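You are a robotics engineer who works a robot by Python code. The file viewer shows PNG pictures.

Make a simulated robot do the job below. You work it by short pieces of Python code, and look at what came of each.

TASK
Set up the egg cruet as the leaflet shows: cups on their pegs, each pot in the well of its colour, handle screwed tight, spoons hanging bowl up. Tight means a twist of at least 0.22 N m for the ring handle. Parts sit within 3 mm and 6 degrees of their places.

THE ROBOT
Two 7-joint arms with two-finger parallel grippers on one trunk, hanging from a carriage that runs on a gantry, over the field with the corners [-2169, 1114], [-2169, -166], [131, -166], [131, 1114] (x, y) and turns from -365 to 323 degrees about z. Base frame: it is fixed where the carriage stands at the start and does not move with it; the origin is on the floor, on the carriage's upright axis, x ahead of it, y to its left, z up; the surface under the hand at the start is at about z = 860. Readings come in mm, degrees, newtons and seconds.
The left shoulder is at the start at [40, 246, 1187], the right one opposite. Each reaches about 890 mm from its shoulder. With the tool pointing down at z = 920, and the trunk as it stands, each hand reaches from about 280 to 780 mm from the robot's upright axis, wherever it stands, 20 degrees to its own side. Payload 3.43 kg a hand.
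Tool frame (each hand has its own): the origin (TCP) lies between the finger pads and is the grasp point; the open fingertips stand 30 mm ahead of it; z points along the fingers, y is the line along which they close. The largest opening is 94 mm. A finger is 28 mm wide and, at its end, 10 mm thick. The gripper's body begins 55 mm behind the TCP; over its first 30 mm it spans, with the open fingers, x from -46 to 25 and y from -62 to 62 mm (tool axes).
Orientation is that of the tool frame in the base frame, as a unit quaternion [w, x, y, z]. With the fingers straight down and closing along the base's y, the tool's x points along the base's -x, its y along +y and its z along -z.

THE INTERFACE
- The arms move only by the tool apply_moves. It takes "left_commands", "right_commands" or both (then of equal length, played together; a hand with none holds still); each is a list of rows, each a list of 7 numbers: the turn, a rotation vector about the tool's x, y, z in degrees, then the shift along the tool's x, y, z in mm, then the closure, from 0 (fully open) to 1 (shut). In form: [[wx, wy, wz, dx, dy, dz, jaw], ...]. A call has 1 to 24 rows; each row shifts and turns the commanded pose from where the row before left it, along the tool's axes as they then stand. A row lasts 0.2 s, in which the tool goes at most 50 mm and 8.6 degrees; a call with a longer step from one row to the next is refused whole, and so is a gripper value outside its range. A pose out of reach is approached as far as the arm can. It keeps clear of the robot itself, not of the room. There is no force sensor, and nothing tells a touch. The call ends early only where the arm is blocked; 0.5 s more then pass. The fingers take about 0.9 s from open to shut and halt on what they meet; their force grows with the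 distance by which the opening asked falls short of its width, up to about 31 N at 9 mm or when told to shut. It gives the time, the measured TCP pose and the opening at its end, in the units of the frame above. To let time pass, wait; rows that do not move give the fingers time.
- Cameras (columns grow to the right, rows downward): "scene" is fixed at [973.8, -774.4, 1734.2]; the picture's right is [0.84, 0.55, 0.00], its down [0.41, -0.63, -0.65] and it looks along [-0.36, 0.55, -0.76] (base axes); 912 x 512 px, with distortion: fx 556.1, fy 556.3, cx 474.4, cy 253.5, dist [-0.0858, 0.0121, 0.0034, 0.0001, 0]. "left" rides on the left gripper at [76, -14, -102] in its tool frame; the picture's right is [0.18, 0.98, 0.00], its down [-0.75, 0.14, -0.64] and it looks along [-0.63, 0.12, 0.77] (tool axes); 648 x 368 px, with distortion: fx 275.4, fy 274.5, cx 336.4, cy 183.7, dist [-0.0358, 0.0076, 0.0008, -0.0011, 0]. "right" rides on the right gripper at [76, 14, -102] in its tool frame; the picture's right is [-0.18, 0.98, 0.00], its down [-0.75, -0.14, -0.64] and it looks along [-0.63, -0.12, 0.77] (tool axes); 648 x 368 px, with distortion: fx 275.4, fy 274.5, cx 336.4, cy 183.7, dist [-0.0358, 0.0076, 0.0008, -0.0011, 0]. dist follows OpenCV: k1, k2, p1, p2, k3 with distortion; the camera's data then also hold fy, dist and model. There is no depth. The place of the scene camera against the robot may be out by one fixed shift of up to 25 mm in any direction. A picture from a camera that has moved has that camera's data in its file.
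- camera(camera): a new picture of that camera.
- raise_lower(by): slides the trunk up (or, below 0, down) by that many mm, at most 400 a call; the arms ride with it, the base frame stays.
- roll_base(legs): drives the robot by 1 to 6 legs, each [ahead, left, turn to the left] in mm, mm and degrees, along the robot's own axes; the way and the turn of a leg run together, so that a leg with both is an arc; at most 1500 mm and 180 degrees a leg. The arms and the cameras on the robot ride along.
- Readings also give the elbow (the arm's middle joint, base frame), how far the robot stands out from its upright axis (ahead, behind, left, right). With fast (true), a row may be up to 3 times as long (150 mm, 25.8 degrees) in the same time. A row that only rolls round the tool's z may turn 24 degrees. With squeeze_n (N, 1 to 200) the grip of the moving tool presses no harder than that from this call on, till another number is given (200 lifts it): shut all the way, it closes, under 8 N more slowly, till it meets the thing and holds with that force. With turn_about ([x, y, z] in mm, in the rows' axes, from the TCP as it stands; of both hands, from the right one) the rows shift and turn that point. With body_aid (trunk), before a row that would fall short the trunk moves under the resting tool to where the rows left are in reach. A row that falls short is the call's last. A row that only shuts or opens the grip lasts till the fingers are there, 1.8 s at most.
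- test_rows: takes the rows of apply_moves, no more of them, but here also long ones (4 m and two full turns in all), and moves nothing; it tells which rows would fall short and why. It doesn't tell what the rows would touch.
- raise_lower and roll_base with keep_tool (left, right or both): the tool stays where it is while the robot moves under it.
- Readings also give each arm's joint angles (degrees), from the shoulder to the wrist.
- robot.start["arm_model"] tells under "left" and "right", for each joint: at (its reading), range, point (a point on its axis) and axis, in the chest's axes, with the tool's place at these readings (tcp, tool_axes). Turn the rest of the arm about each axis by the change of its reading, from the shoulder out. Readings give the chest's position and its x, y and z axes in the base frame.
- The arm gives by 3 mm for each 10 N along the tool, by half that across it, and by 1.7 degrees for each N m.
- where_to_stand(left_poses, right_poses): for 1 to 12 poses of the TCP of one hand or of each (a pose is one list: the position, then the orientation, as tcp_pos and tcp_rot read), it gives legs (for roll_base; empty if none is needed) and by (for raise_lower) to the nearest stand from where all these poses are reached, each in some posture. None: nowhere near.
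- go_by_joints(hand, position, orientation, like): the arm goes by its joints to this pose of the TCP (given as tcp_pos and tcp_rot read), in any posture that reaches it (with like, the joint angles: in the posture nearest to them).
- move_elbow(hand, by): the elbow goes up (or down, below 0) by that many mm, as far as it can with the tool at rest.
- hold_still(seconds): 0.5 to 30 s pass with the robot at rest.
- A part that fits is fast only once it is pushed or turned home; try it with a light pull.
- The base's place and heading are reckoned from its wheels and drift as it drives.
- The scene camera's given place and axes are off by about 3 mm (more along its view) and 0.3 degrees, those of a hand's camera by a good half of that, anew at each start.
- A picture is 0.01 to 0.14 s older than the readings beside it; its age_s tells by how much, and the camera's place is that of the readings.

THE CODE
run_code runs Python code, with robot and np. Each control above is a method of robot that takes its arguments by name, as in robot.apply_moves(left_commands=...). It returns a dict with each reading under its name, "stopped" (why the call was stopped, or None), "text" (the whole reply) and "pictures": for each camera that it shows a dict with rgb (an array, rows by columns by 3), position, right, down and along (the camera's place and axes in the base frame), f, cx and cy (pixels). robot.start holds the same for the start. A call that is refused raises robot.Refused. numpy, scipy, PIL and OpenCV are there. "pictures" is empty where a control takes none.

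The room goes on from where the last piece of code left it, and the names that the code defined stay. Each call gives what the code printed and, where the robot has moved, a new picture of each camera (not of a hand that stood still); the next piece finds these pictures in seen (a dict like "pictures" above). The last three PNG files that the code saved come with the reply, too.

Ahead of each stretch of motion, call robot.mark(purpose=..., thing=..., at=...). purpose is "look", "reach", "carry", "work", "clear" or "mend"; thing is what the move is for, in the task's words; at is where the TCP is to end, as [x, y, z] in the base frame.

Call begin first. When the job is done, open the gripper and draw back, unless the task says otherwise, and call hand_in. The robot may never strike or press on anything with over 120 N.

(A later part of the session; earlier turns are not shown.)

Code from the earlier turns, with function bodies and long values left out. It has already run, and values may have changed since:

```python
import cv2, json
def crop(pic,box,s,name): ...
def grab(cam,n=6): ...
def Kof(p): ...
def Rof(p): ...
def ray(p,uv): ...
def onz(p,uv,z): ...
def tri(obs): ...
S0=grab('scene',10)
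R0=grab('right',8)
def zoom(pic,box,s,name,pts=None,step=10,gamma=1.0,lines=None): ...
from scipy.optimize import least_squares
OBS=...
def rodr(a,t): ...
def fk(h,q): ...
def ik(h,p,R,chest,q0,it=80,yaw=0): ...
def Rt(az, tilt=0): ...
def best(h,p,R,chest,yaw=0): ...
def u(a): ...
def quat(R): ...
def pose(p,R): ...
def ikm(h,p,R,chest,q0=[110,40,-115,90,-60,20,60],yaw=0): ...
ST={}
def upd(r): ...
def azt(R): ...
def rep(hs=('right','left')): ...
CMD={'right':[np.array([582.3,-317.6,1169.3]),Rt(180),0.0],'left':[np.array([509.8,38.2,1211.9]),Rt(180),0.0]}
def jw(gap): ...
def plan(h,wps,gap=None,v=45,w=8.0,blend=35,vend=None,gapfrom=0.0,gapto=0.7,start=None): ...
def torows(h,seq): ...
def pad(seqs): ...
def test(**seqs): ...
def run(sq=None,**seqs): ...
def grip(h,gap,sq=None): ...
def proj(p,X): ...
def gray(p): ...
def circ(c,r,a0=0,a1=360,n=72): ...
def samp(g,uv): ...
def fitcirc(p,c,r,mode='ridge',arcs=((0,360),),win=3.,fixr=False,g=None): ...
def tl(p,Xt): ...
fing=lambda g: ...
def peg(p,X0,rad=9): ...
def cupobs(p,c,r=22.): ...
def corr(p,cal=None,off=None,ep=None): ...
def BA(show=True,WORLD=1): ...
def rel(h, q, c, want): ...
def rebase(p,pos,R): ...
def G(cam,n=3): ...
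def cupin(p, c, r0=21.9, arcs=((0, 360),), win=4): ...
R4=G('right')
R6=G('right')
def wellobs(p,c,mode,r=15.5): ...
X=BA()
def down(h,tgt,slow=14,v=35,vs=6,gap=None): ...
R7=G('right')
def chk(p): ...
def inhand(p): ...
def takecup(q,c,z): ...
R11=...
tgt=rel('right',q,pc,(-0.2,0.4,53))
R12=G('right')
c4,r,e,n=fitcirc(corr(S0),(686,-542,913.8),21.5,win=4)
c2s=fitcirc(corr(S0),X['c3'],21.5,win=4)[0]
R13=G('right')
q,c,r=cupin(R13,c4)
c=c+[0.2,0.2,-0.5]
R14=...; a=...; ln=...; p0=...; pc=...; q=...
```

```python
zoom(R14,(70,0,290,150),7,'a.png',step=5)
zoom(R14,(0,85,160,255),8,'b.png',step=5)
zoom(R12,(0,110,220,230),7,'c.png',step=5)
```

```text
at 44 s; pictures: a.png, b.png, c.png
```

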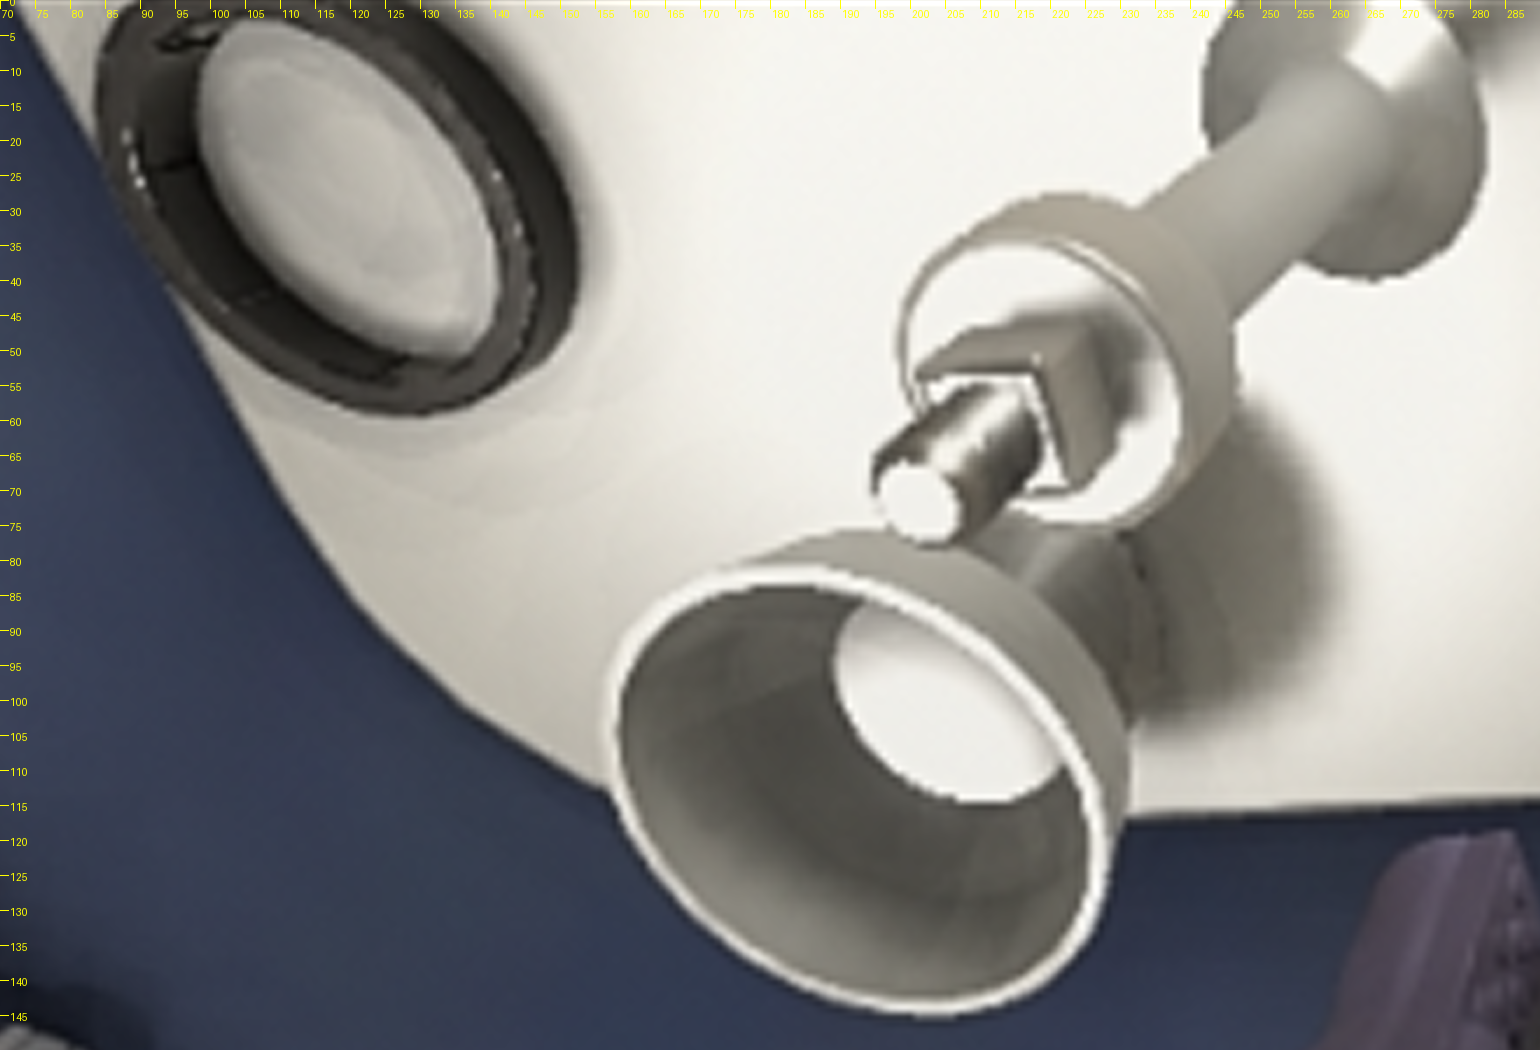

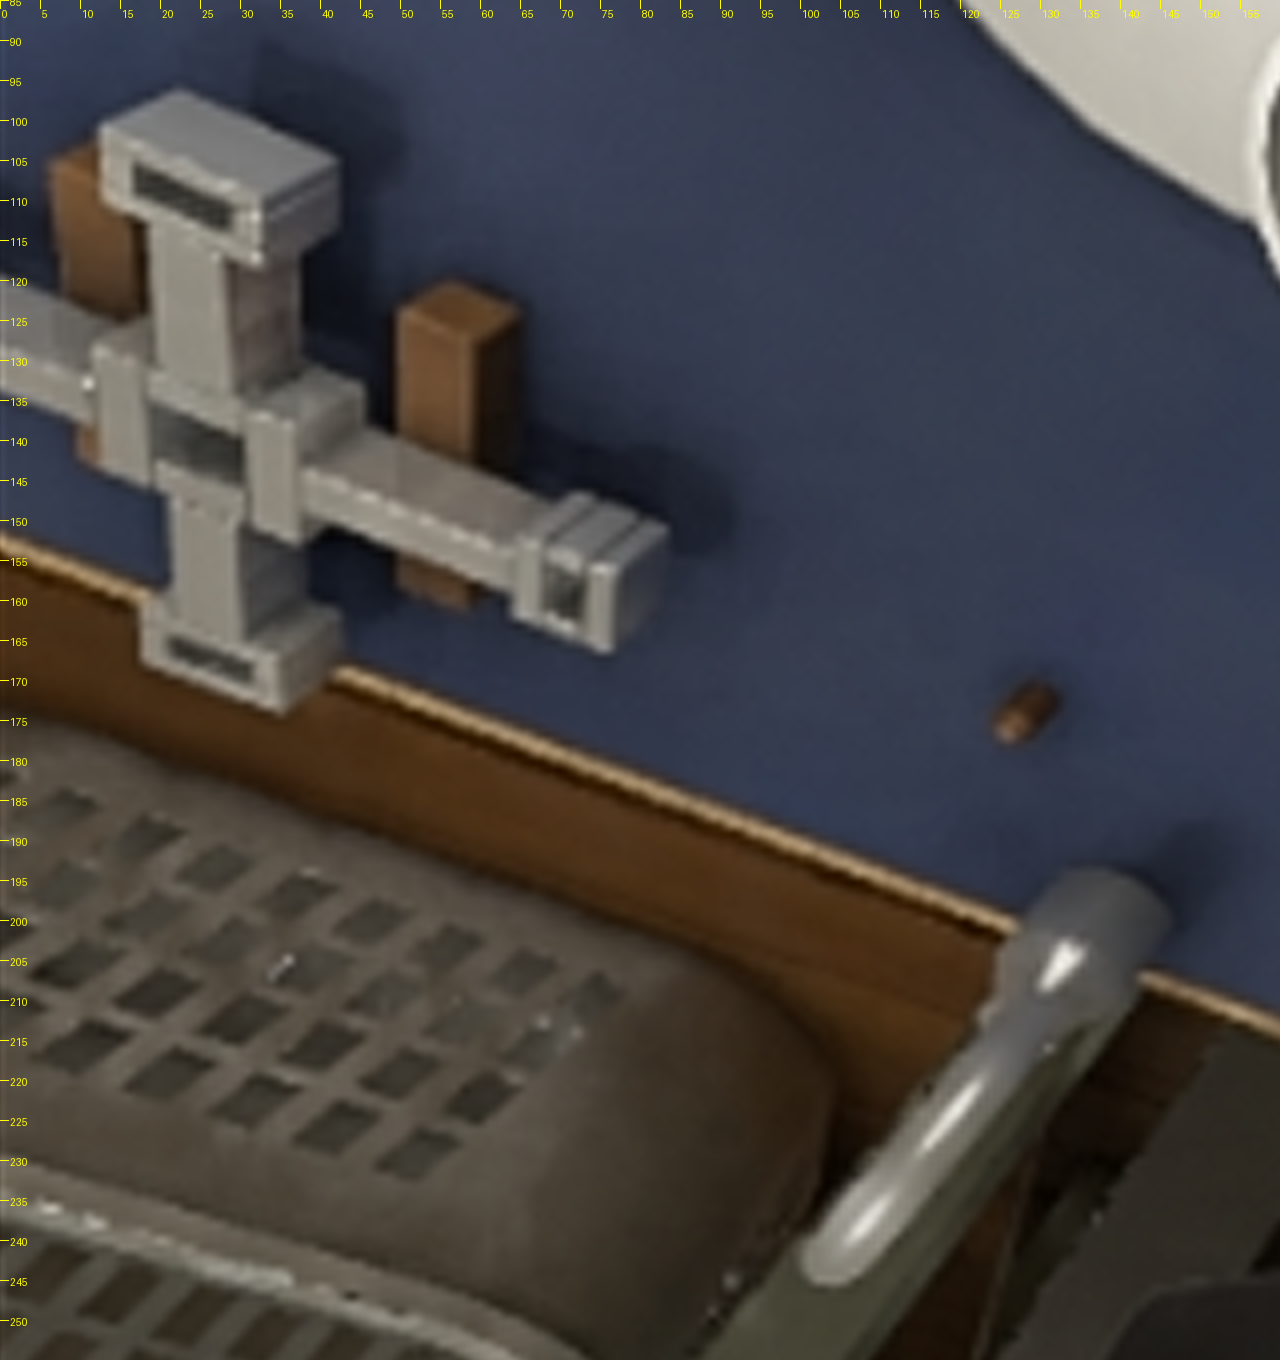

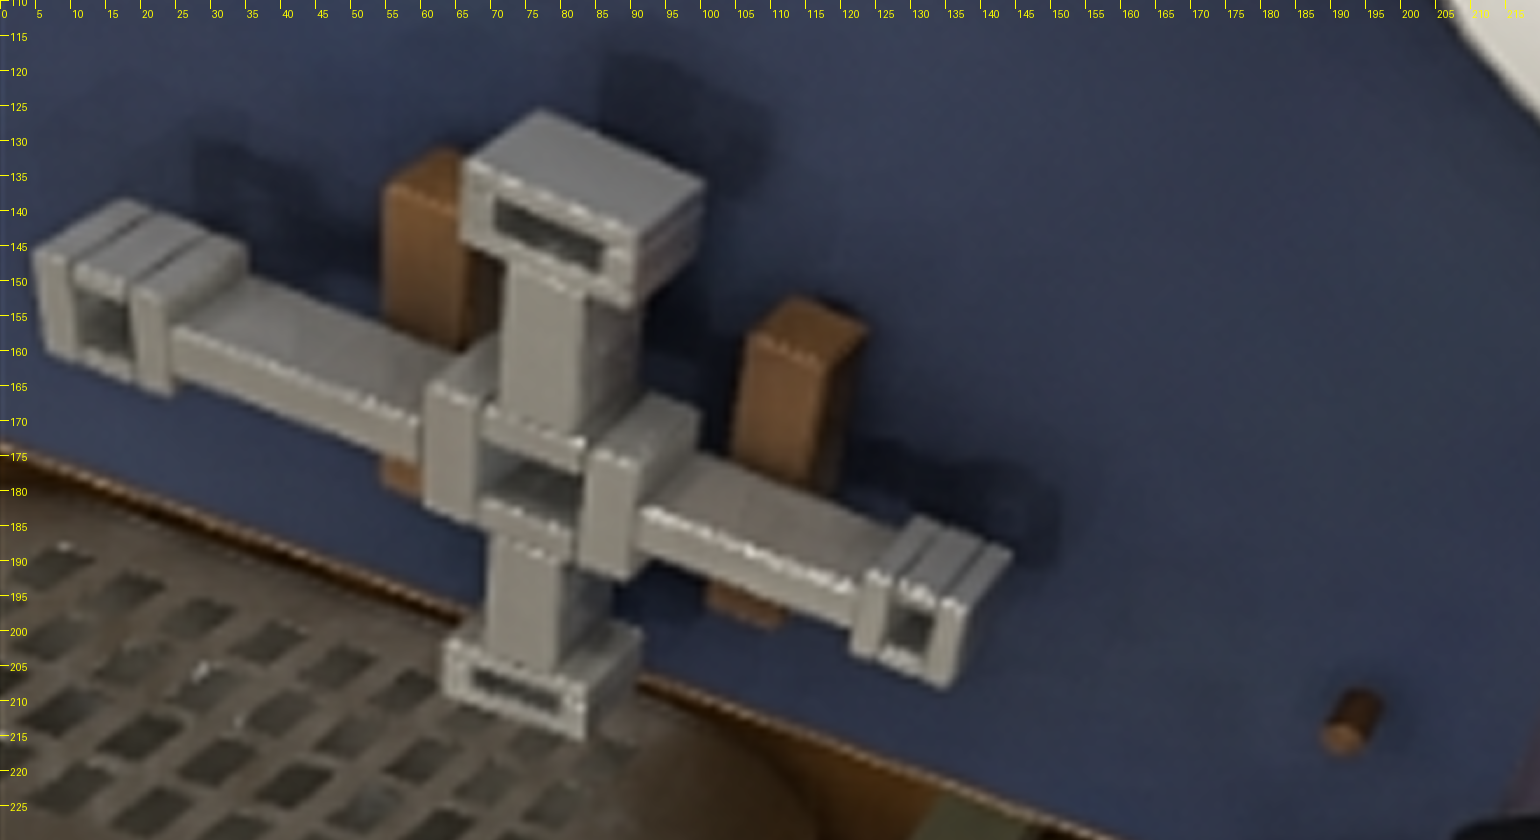

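```python
OBS['cW']=[(R11,(133.4,102)),(R12,(78.2,143.5)),(R14,(22.7,109.5)),(R4,(354.6,177.3)),(S0,(511.5,289.3))]
OBS['cS']=[(R11,(81.2,113.8)),(R12,(14.7,156.3)),(R4,(297.2,186.2)),(S0,(518,310.8))]
OBS['cN']=[(R11,(169.2,152.8)),(R12,(129.7,199)),(R14,(70.5,158.7)),(S0,(537,285.2))]
OBS['cE']=[(R11,(121.2,161.8)),(R12,(74,208.3)),(R14,(26.3,167.3)),(S0,(544.8,306))]
OBS['car']+=[(R11,(127,134)),(R12,(75.7,178.2)),(R14,(24.6,140.5))]
OBS['corn']+=[(R12,(193.1,213)),(R14,(128.2,174))]
OBS['tip']=[(R11,(461,56.5)),(R12,(571.8,159.3)),(R14,(201.2,71.8)),(R0,(609.8,102.9))]
OBS['pD']+=[(R11,peg(R11,X['pD'],7))];OBS['pB']+=[(R11,peg(R11,X['pB'],7)),(R14,peg(R14,X['pB'],7))]
OBS['pA']+=[(R7,peg(R7,X['pA'],7))]
OBS['wW']+=[(p,wellobs(p,X['wW'],'ridge',17.8)) for p in (R7,)]
OBS['wW']+=[(R14,tuple(proj(corr(R14),fitcirc(corr(R14),X['wW'],17.8,arcs=((-60,150),),win=2.5,fixr=True)[0])[0]))]
X=BA()
q=corr(R14);t,R=q['tcp'];pc=onz(q,peg(R14,X['pB'],7),X['pB'][2])[0];print('peg',pc,'tool',(pc-t)@R,t)
print('cup D',fitcirc(q,(583.8,-59.5,936),21.9))
```

```text
[458.3  30.3 891.3] 17.922903857130315 0.2123823432902725 84
scene [0.1, -0.15, 0.04, 12.37, -7.66, -4.04] [0.18, 0.19, 0.15, 3.9, 3.58, 3.0]
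left [-0.04, -0.24, -0.22, 2.07, -0.19, 2.64] [0.13, 0.12, 0.11, 0.47, 1.25, 1.41]
right [0.03, 0.0, 0.13, 1.86, 2.17, -0.62] [0.12, 0.11, 0.09, 0.36, 1.23, 1.38]
ep {0: array([-0.5,  0.2,  0.1]), 101: array([-1.1,  1. ,  0. ]), -1: None} finger [ 0.8 -1.6  2.9] [0.9 1.8 0.5]
left [ 384.1   79.2 1157.2] [-0.04, -0.05, -0.01, 0.03, 0.29, 0.75]
right [ 509.6 -115.9 1000. ] [-0.01, 0.01, 0.01, -0.26, -0.37, -0.16]
right [ 509.  -115.4  939.3] [-0.0, -0.0, -0.0, 0.17, 0.1, -0.03]
right [ 456.  -277.3 1114.5] [0.03, 0.09, 0.03, -0.07, -0.28, -0.52]
left [ 509.8   38.2 1211.9] [-0.02, 0.03, -0.0, -0.18, -0.05, -0.36]
right [ 576.  -278.5  990. ] [-0.0, -0.0, -0.07, 0.3, 0.67, 0.07]
right [ 577.7 -279.5  937.5] [0.04, 0.01, -0.03, -0.06, 0.33, 0.07]
right [ 584.5  -59.3 1000. ] [-0.02, 0.02, -0.09, 0.39, -0.16, 0.32]
right [528.5  16.2 999. ] [0.03, 0.04, 0.03, -0.52, -0.22, -1.14]
right [ 640.4 -239.8  970. ] [0.01, -0.01, 0.04, 0.07, 0.22, 0.65]
right [ 640.3 -239.3  925.8] [0.01, 0.0, -0.01, 0.09, 0.17, 0.27]
right [ 582.3 -317.6 1169.3] [-0.03, -0.01, -0.02, 0.05, -0.86, 0.02]
right [583.5 -59.5 937.6] [-0.02, -0.13, 0.07, -0.16, -0.04, 0.02]
left [ 690.  160. 1140.] [0.01, -0.01, -0.0, 0.1, 0.12, -0.1]
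pA [452.7 -40.  888.4] [[0.2, 0.0], [-0.1, -0.2], [-0.0, -0.0], [0.0, 0.1]]
pB [528.1  16.4 889. ] [[0.1, -0.2], [0.0, -0.1], [0.1, 0.0], [0.1, 0.1], [-0.2, -0.2], [0.2, -0.0], [0.0, 0.1], [-0.2, -0.0]]
pC [ 508.5 -115.5  890.4] [[0.0, -0.0], [-0.2, -0.3], [0.1, 0.2], [0.1, -0.1], [0.1, 0.4], [-0.2, 0.2], [-0.0, -0.1], [0.0, -0.2]]
pD [583.9 -59.3 890.6] [[-0.2, -0.1], [-0.1, -0.2], [0.1, -0.3], [-0.1, 0.2], [0.0, 0.1], [-0.1, 0.0]]
s1 [ 673.  -301.3  886.4] [[0.1, -0.1], [-0.4, 0.4], [0.2, -0.4], [-0.2, 0.0], [0.2, 0.1]]
s2 [ 673.4 -349.2  885.7] [[0.5, -0.2], [-0.2, 0.1], [-0.0, -0.1], [-0.2, 0.0], [-0.0, -0.1], [0.1, -0.0]]
s3 [ 673.6 -396.9  885.1] [[0.6, -0.2], [0.1, -0.1], [0.1, -0.1], [-0.2, -0.1], [-0.1, -0.1]]
s4 [ 673.8 -444.3  885. ] [[-0.0, 0.3], [0.6, 0.1], [-0.4, 0.1], [0.3, -0.0], [0.0, -0.1]]
k1 [680.9  67.8 863.2] [[0.1, 0.0], [0.1, 0.0], [-0.0, 0.2], [-0.0, -0.3]]
k2 [756.4 112.3 863. ] [[-0.2, 0.1], [0.7, 0.2], [-0.4, 0.0]]
mc [ 480.7 -494.1  872.8] [[0.2, 0.0], [-0.1, -0.0]]
c1 [ 579.2 -277.7  923.1] [[-0.4, -0.1], [-0.3, -0.2], [0.2, 0.3], [-0.1, -0.1], [-0.0, 0.3], [0.1, -0.0]]
c2 [ 522.9 -357.3  923.1] [[0.1, -0.0], [-0.1, -0.0]]
c3 [ 536.1 -490.   923.6] [[-0.4, -0.0], [0.5, 0.0], [-0.2, 0.0]]
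tip [517.8 -48.1 999. ] [[0.1, 0.1], [-0.0, -0.1], [0.0, -0.1], [0.1, 0.5]]
car [ 722.6 -186.6  891.7] [[-0.1, 0.4], [-0.2, -0.1], [0.2, 0.2], [-0.1, -0.2], [0.0, 0.3], [0.1, -0.2]]
wW [458.5  30.  891.4] [[-0.1, -0.0], [0.0, -0.0], [-0.2, -0.1], [-0.1, 0.2], [-0.0, -0.1], [0.1, 0.1]]
rail [ 675.6 -276.2  881.3] [[0.2, 0.2], [0.1, -0.5], [-0.4, 0.0], [0.2, -0.3], [-0.1, 0.2]]
salt [724.5  70.  920.7] [[-0.0, -0.1], [-0.0, 0.1]]
k3 [ 666.8 -624.4  863.4] [[-0.2, -0.0], [0.2, 0.1]]
pep [716.4   8.8 932.5] [[0.0, 0.0], [0.0, -0.0]]
corn [ 727.5 -106.7  878.1] [[0.1, -0.1], [0.0, 0.3], [0.1, -0.0], [-0.1, -0.2]]
cW [ 686.9 -186.5  892.2] [[0.2, 0.1], [0.1, -0.2], [-0.3, 0.2], [0.1, -0.1], [0.0, 0.3]]
cS [ 722.6 -222.   892.6] [[0.0, 0.1], [-0.0, -0.1], [-0.1, -0.1], [0.3, -0.2]]
cN [ 722.4 -150.5  891.8] [[-0.4, -0.1], [0.2, 0.2], [0.1, -0.1], [-0.2, 0.0]]
cE [ 758.5 -186.2  892.1] [[0.1, -0.1], [-0.3, 0.1], [0.3, 0.1], [-0.3, 0.1]]
peg [528.   16.5 889. ] tool [ -0.4   0.3 108.8] [528.   16.  997.9]
cup D (array([582. , -57.9, 936. ]), np.float64(21.887375241850478), 0.09855038111257741, 90)
at 44 s; pictures: none, as the robot has not moved
```

```python
def loc(p,obs,sp=1.0,sr=.12):
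    p.pop('off',None)
    def f(o): 
        q=corr(p,off=o);return np.r_[o[:3]/sr,o[3:]/sp,(proj(q,[a for a,b in obs])-[b for a,b in obs]).ravel()/.35]
    s=least_squares(f,np.zeros(6),loss='soft_l1',f_scale=2);p['off']=s.x;print('loc off',np.round(s.x,2).tolist(),'res',np.round(s.fun[6:]*.35,1).tolist());return corr(p)
tgt=rel('right',q,pc,(-0.2,0.4,53));tgt[2]=937.0;print(tgt)
run(right=down('right',tgt))
R15=G('right');q=corr(R15);f,ln=inhand(R15)
print(fitcirc(q,(582,-58,936),21.9))
zoom(R15,(250,50,420,210),5,'a.png',lines=ln)
```

```text
[528.7  16.3 937. ]
right cmd [528.7  16.3 937. ] err [ 0.3 -0.7  0.5] [-0.04, 0.11, 0.03] gap 42.2 q [102, -1, -111, 96, -68, 10, 142] el [ 500. -253. 1302.] ch [126.5, -40.5, 1242.0] t 45.8
foot [-0.13, 0.11, 51.3] 0.15 rim [2.45, 0.39, 2.0] 20.7 0.39
(array([580. , -58.1, 936. ]), np.float64(21.96802827485072), 0.11617799854630917, 63)
at 46 s; pictures: scene, right, a.png
```

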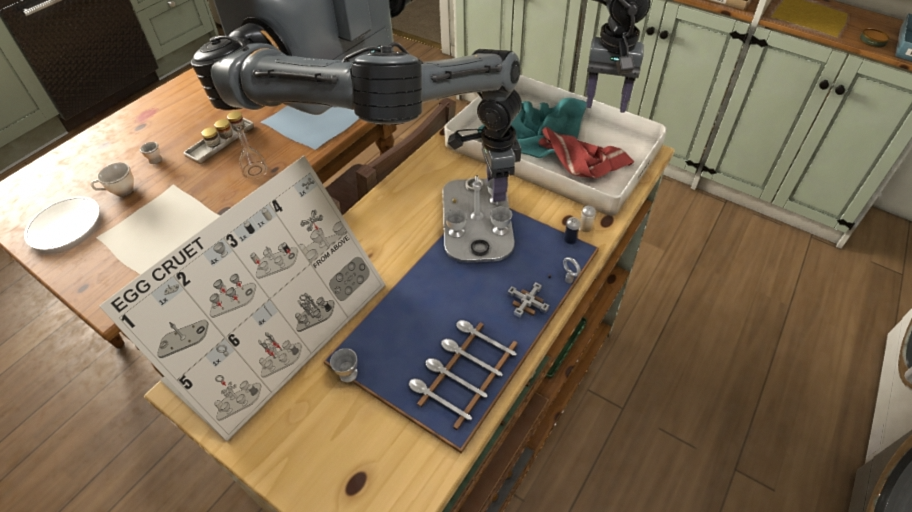

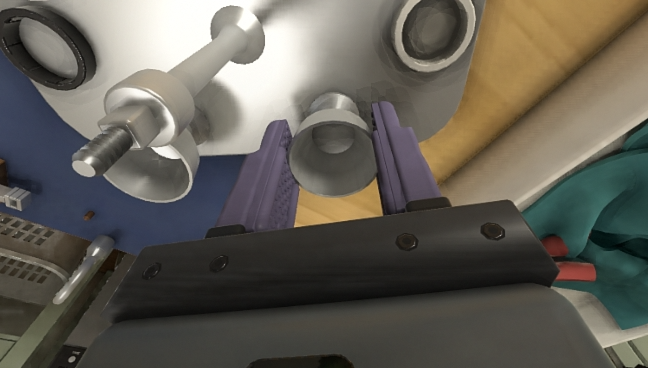

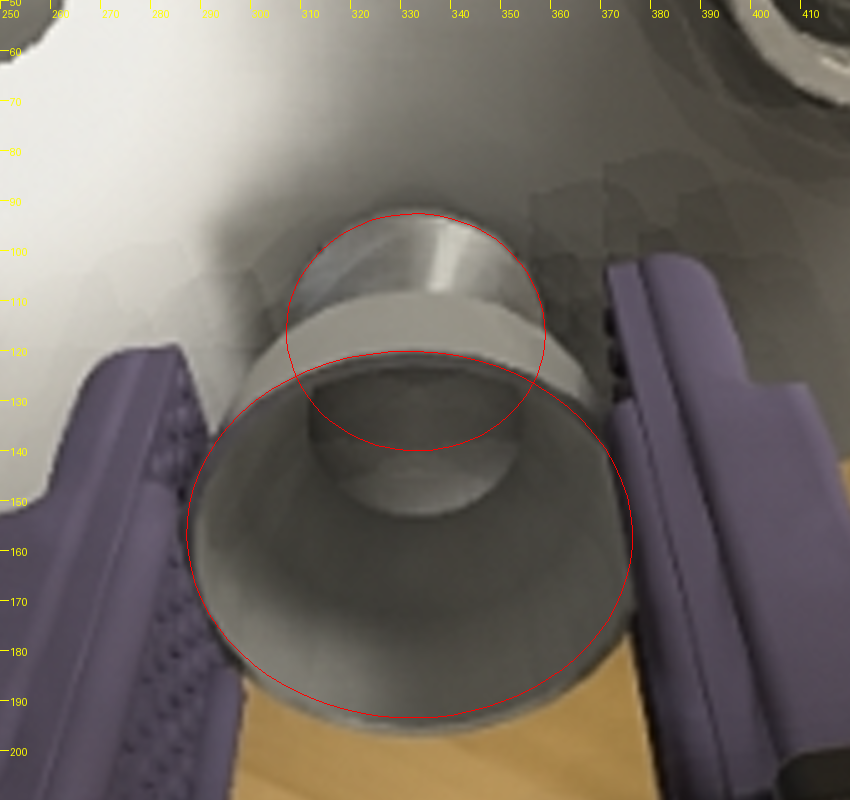

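```python
robot.mark(purpose='clear',thing='third egg cup',at=[528.7,16.3,995])
grip('right',60)
robot.mark(purpose='reach',thing='fourth egg cup',at=[536,-490,925.8])
p0=CMD['right'][0]
a=plan('right',[p0+[0,0,60],(585,12,1002),(612,-70,1000),(560,-420,985),(536.1,-490,970)],gap=64,blend=22);r=test(right=a)
if 'every row' in r['text']:
    run(right=a)
    R16=G('right');q,c,r=cupin(R16,X['c3']-[0,0,.5])
    zoom(R16,(230,50,440,220),5,'a.png',lines=[proj(q,circ(c,r))])
```

```text
right cmd [528.7  16.3 937. ] err [ 2.  -0.7 -0.9] [-0.04, 0.11, 0.03] gap 60.3 q [102, -1, -111, 96, -68, 10, 142] el [ 500. -252. 1303.] ch [126.6, -40.4, 1241.9] t 46.5
TEST 16 rows: every row is in reach
right cmd [ 536.1 -490.   970. ] err [-0.6  0.3 -0.1] [-0.09, 0.21, -0.23] gap 64.4 q [124, 72, -133, 109, -78, 6, 78] el [ 280. -604. 1294.] ch [126.8, -40.6, 1242.6] t 50.3
rim [ 536.9 -491.4  923.1] r 22.05 e 0.1 88 tool [ 0.4 -1.5 46.9] by radius [ 0.9 -1.4 45.9]
at 50 s; pictures: scene, right, a.png
```

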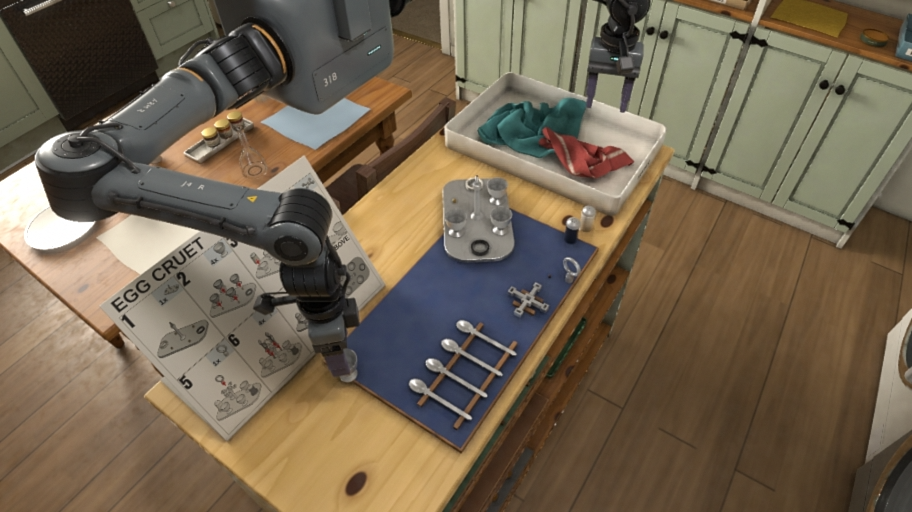

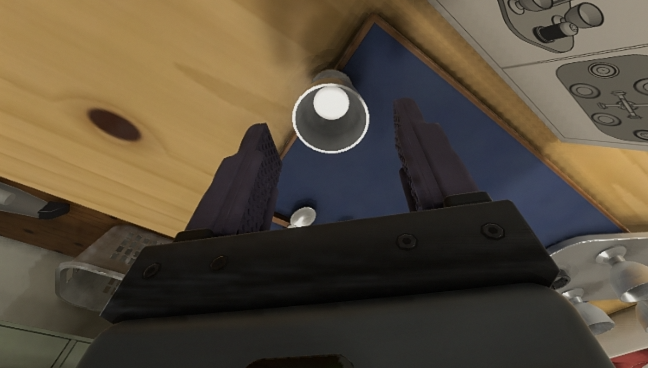

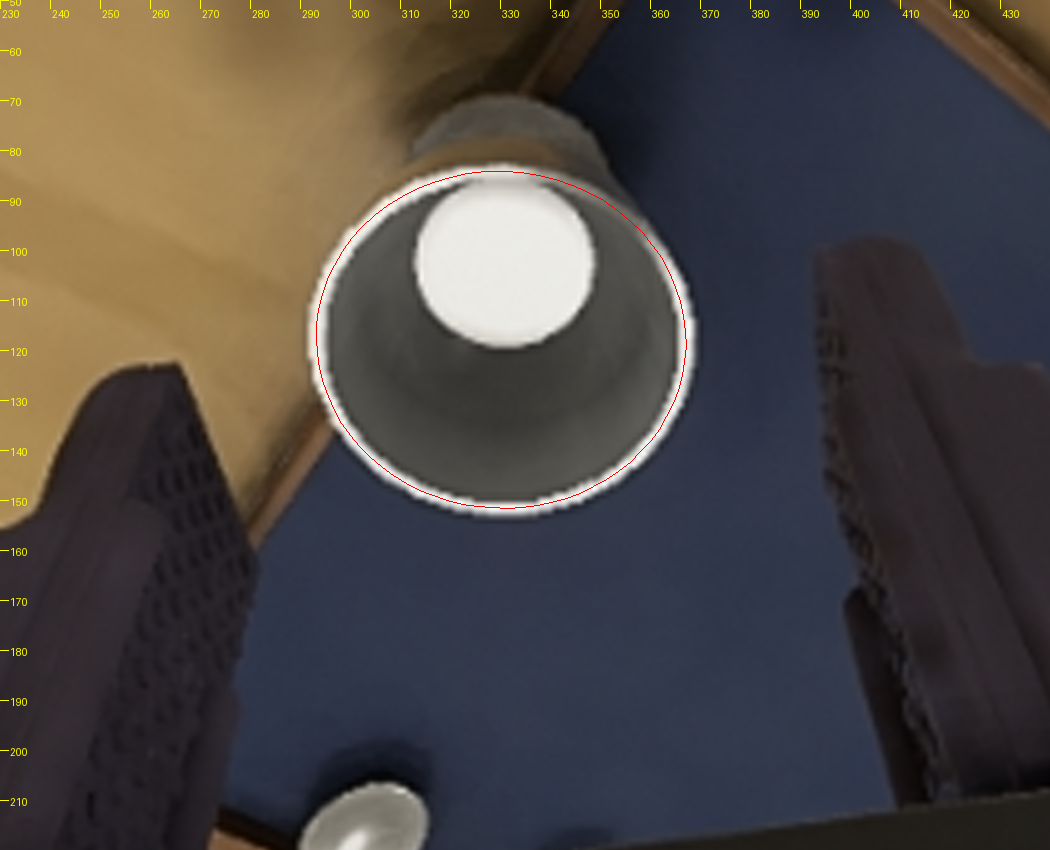

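```python
c=c+[-0.2,-0.2,0.4]
takecup(q,c,926.0)
if 41.5<ST['r']['right_finger_gap']<47:
    robot.mark(purpose='carry',thing='fourth egg cup onto its peg',at=[452.7,-40,936])
    p0=CMD['right'][0]
    a=plan('right',[(p0+[0,0,40],Rt(225)),((530,-400,998),Rt(238)),((440,-140,1002),Rt(296)),((452.7,-40,999),Rt(305))],v=45,blend=25);r=test(right=a)
    if 'every row' in r['text']:
        run(right=a)
        R17=G('right');q=corr(R17);t,R=q['tcp'];f,ln=inhand(R17)
        pc=onz(q,peg(R17,X['pA'],7),X['pA'][2])[0];print('peg',pc,'tool',(pc-t)@R)
        zoom(R17,(250,50,420,210),6,'a.png',lines=ln,pts=proj(q,pc))
        zoom(R17,(100,0,300,160),7,'b.png',pts=proj(q,X['tip']))
```

```text
right cmd [ 536.9 -491.9  926. ] err [-1.3 -0.7 -0.1] [0.3, -0.12, -0.23] gap 58.4 q [118, 72, -133, 107, -72, 3, 78] el [ 289. -601. 1279.] ch [126.9, -40.6, 1237.0] t 51.8
right cmd [ 536.9 -491.9  926. ] err [ 0.2 -1.  -0.5] [0.26, -0.02, -0.23] gap 43.8 q [118, 72, -133, 107, -72, 4, 78] el [ 287. -601. 1278.] ch [126.9, -40.6, 1237.0] t 53.3
TEST 14 rows: every row is in reach
right cmd [452.7 -40.  999. ] err [ 1.  -0.6 -1.7] [-0.05, 0.15, -0.28] gap 44.0 q [114, 8, -108, 121, -66, 13, 77] el [ 479. -306. 1369.] ch [125.5, -39.5, 1241.2] t 56.6
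foot [-0.27, 0.67, 51.3] 0.23 rim [-0.39, 0.47, 2.0] 21.74 0.13
peg [455.3 -39.9 888.4] tool [  1.4  -2.2 110.6]
at 57 s; pictures: scene, right, a.png, b.png
```

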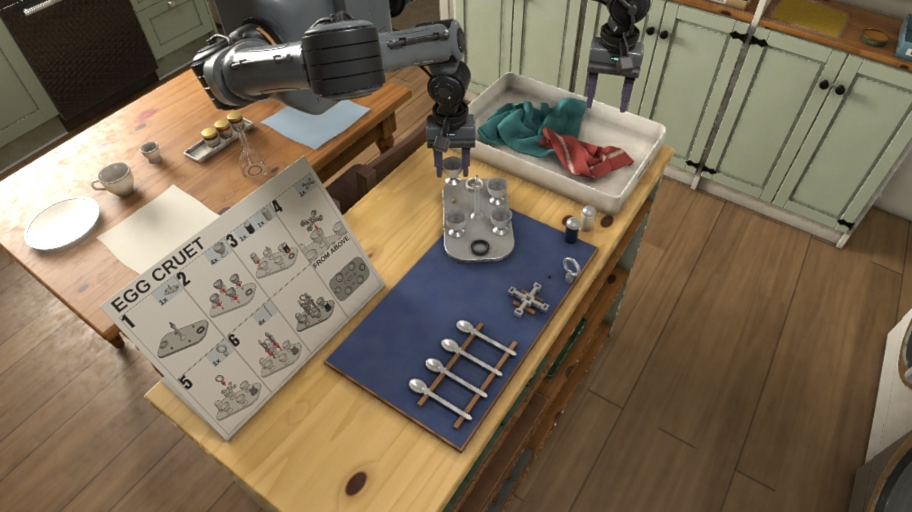

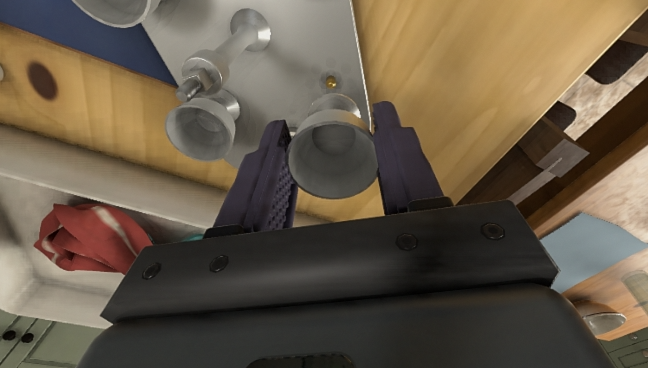

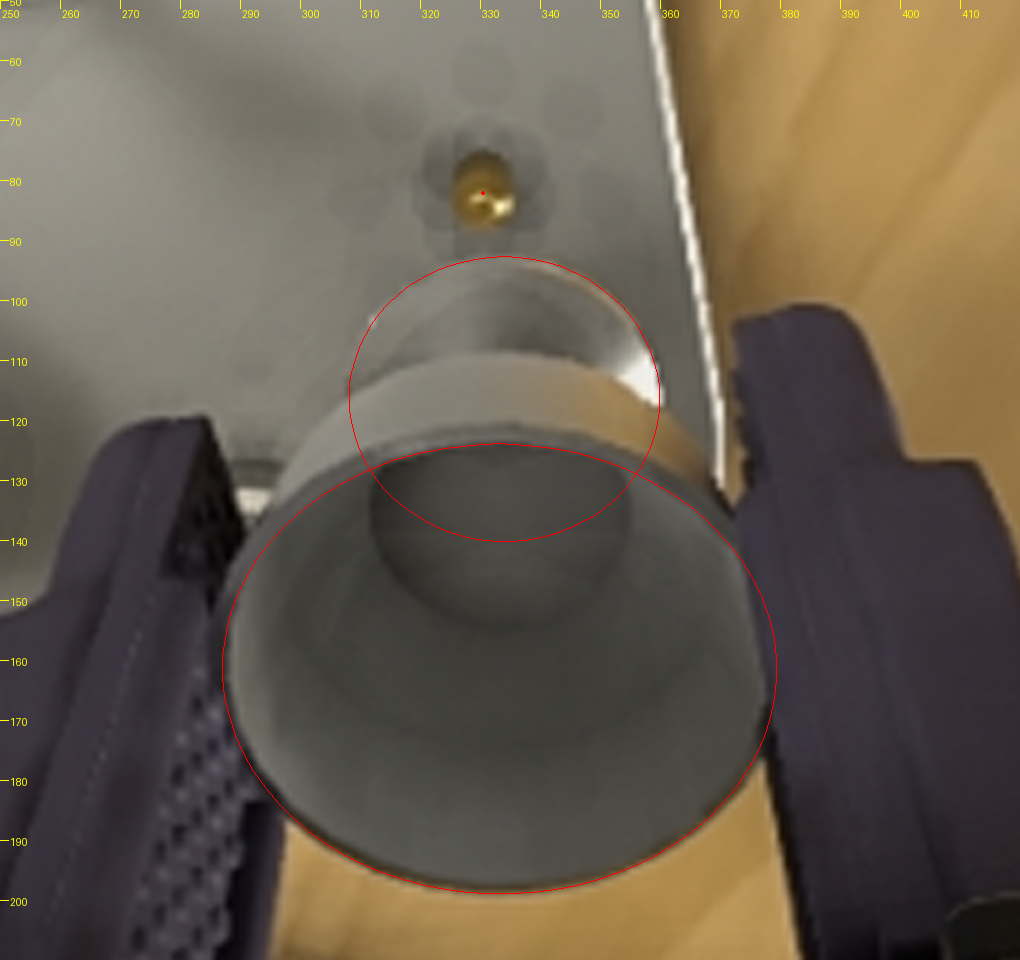

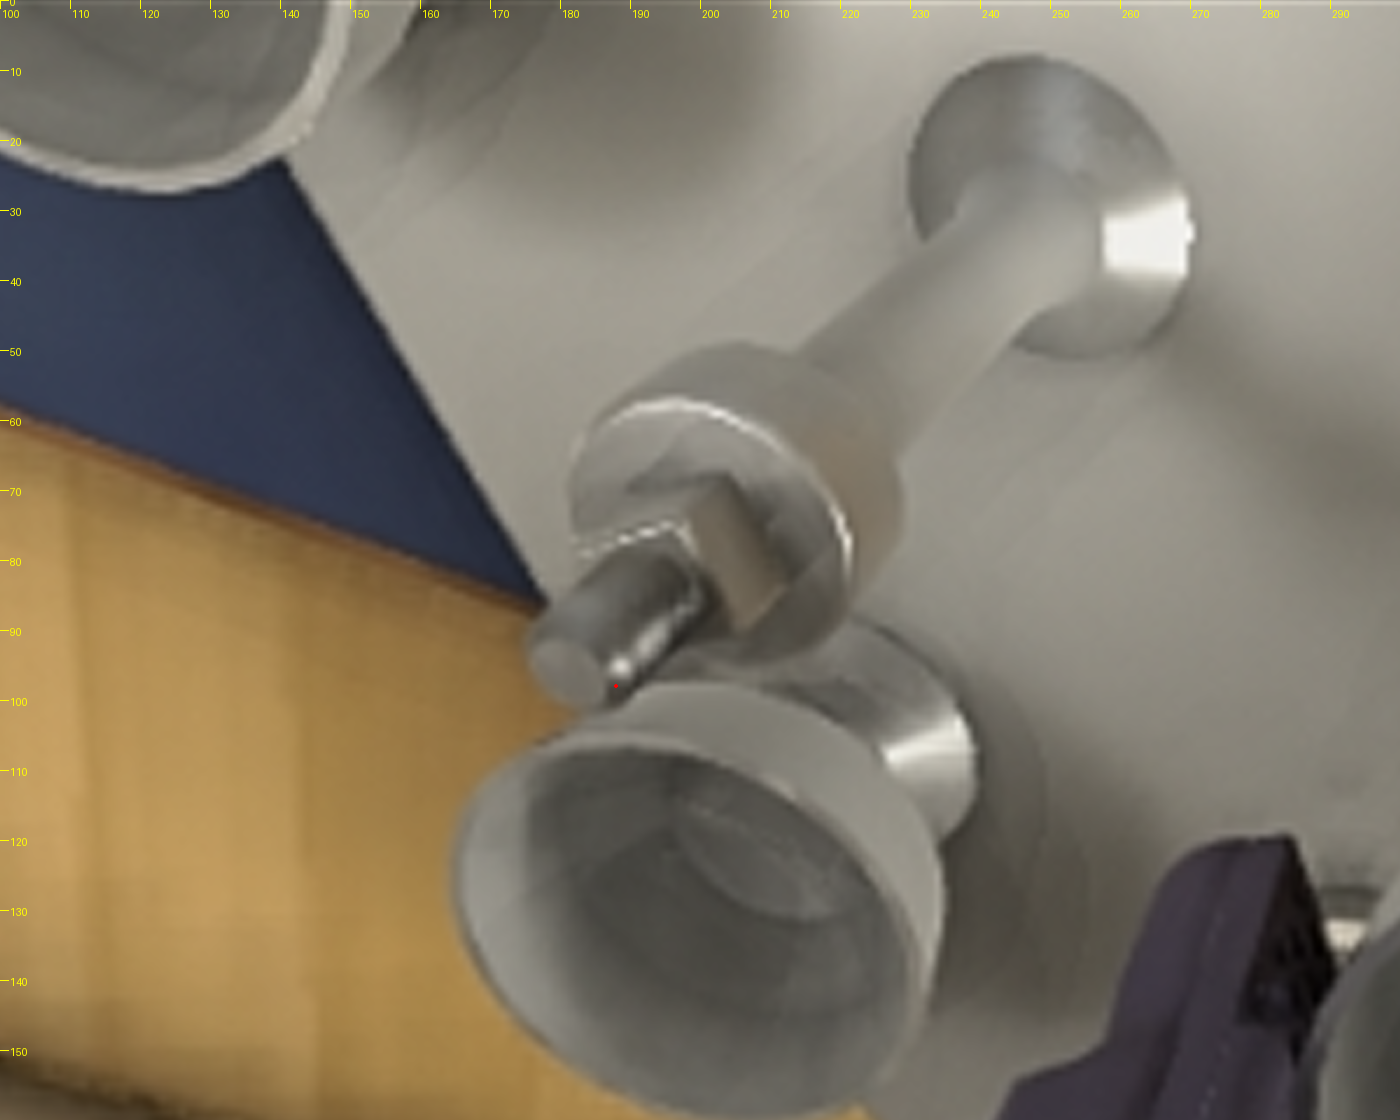

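```python
def shift(pa,pb,box):
    x0,y0,x1,y1=box;a=gray(pa).astype(np.float32);b=gray(pb).astype(np.float32)
    W=np.array([[1,0,x0],[0,1,y0]],np.float32)
    cc,W=cv2.findTransformECC(a[y0:y1,x0:x1].copy(),b,W,cv2.MOTION_TRANSLATION,(3,100,1e-6),None,1);return np.round([W[0,2]-x0,W[1,2]-y0,cc],2).tolist()
S3=G('scene',6)
print('well',shift(S0,S3,(466,238,494,258)),'edge',shift(S0,S3,(440,244,516,266)),'ref',shift(S0,S3,(505,278,552,320)))
zoom(R17,(15,50,75,110),10,'a.png',step=5,pts=proj(q,X['k1']))
zoom(R15,(55,130,115,240),9,'b.png',step=5,pts=proj(corr(R15),[X['tip'],X['corn']]))
```

```text
well [0.03, -0.02, 1.0] edge [0.01, -0.03, 1.0] ref [-0.01, 0.02, 1.0]
at 57 s; pictures: a.png, b.png
```

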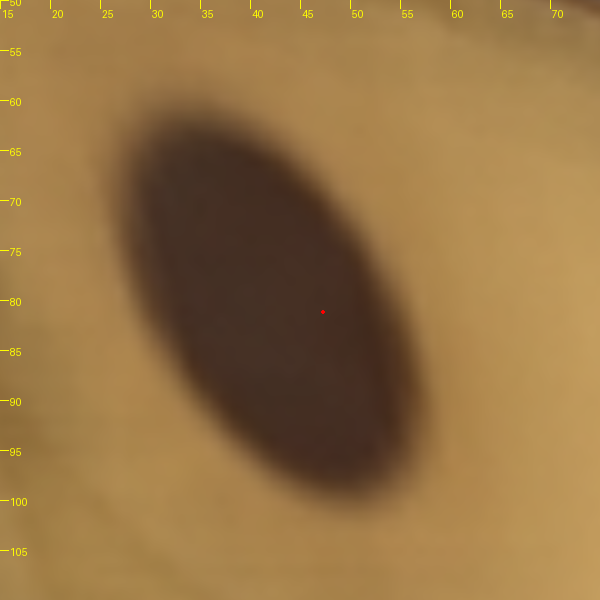

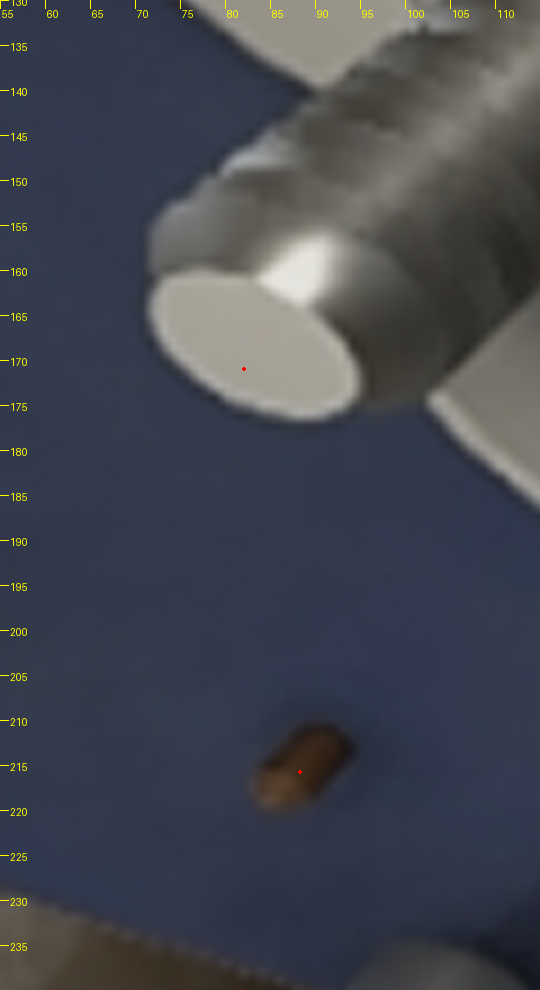

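```python
OBS['tip']+=[(R17,(181.3,96.2)),(R15,(83.2,168.2))];OBS['corn']+=[(R15,(88.6,215.2))]
OBS['k1']+=[(R17,(42,80.7))];OBS['pA']+=[(R17,peg(R17,X['pA'],7))]
OBS['wW']+=[(R15,tuple(proj(corr(R15),fitcirc(corr(R15),X['wW'],17.8,arcs=((-60,170),),win=2.5,fixr=True)[0])[0]))]
OBS['base']=[]
for p,arcs in ((R17,((-130,150),)),(R15,((100,380),)),(R14,((0,160),(290,360)))):
    qq=corr(p);cc,r,e,n=fitcirc(qq,(518.3,-49.6,886),14,mode='abs',arcs=arcs,win=3.5);print(cc,r,e,n);OBS['base'].append((p,tuple(proj(qq,cc)[0])))
X=BA(show=False)
for n in ('pA','pB','pC','pD','tip','base','wW','car','pep','salt','k1'): print(n,X[n])
for p in (R14,R15,R17): print(np.round(p['off'],2).tolist())
q=corr(R17);t,R=q['tcp'];f,ln=inhand(R17);inhand(R6)
pc=onz(q,peg(R17,X['pA'],7),X['pA'][2])[0];print('peg',pc,'tool',(pc-t)@R)
q6=corr(R6);print('cup1 peg then',(onz(q6,peg(R6,X['pC'],7),X['pC'][2])[0]-q6['tcp'][0])@q6['tcp'][1])
```

```text
[521.3 -49.5 886. ] 13.979595783447094 0.10147547943200586 70
[517.9 -49.3 886. ] 13.695456831738035 0.09743022892075182 70
[518.2 -49.3 886. ] 13.84004876373642 0.09214991168699438 58
scene [0.15, -0.15, 0.03, 13.57, -6.78, -4.11] [0.17, 0.19, 0.15, 3.8, 3.49, 2.9]
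left [-0.02, -0.2, -0.21, 1.81, 0.58, 3.22] [0.13, 0.11, 0.11, 0.45, 1.2, 1.41]
right [-0.0, 0.07, 0.16, 1.88, 2.87, 0.07] [0.09, 0.09, 0.08, 0.31, 1.17, 1.34]
ep {0: array([-0.6,  0.9,  0. ]), 101: array([-0.6,  1.4,  0. ]), -1: None} finger [-0.2 -1.6  2.9] [0.7 1.9 0.5]
pA [453.6 -39.3 888.6]
pB [528.9  17.1 889.3]
pC [ 509.4 -114.7  890.5]
pD [584.7 -58.6 890.7]
tip [518.6 -47.4 999. ]
base [519.5 -48.7 884.7]
wW [459.5  30.9 891.7]
car [ 723.5 -185.8  891.5]
pep [717.1   9.5 932.9]
salt [725.2  70.6 921.2]
k1 [681.7  68.5 863.8]
[0.05, 0.01, 0.01, -0.41, -0.29, -1.09]
[-0.06, 0.01, 0.05, 0.03, 0.13, 0.63]
[-0.01, 0.08, -0.0, -0.92, -0.13, -0.5]
foot [-1.33, 0.69, 51.3] 0.24 rim [-1.31, 0.17, 2.0] 21.88 0.21
foot [-1.73, 0.23, 51.3] 0.14 rim [0.62, 0.71, 2.0] 21.35 0.2
peg [453.6 -39.4 888.6] tool [  0.5  -2.  109.9]
cup1 peg then [ -1.1   1.3 109.4]
at 57 s; pictures: none, as the robot has not moved
```

```python
tgt=rel('right',q,pc,(-0.9,0.7,53));tgt[2]=936.2;print(tgt)
run(right=down('right',tgt))
R18=G('right');q=corr(R18);f,ln=inhand(R18)
cc,r,e,n=fitcirc(q,X['base'],13.9,mode='abs',arcs=((-130,150),),win=3);print(cc,r,e)
zoom(R18,(250,50,420,210),5,'a.png',lines=ln)
zoom(R18,(30,0,290,230),5,'b.png',pts=proj(q,[X['tip'],X['base']]))
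S4=G('scene',4);print('well',shift(S0,S4,(466,238,494,258)),'edge',shift(S0,S4,(440,244,516,266)))
```

```text
[455.7 -39.6 936.2]
right cmd [455.7 -39.6 936.2] err [ 0.1 -0.1 -1.5] [-0.1, 0.31, -0.44] gap 44.0 q [107, 6, -113, 118, -64, 5, 75] el [ 496. -293. 1328.] ch [125.4, -39.6, 1241.3] t 58.4
foot [-1.5, 1.03, 51.3] 0.16 rim [-1.26, 0.5, 2.0] 21.41 0.17
[520.6 -49.  884.7] 13.986180914059487 0.09853801992240552
well [0.03, -0.01, 1.0] edge [0.02, -0.03, 1.0]
at 58 s; pictures: scene, right, a.png, b.png
```

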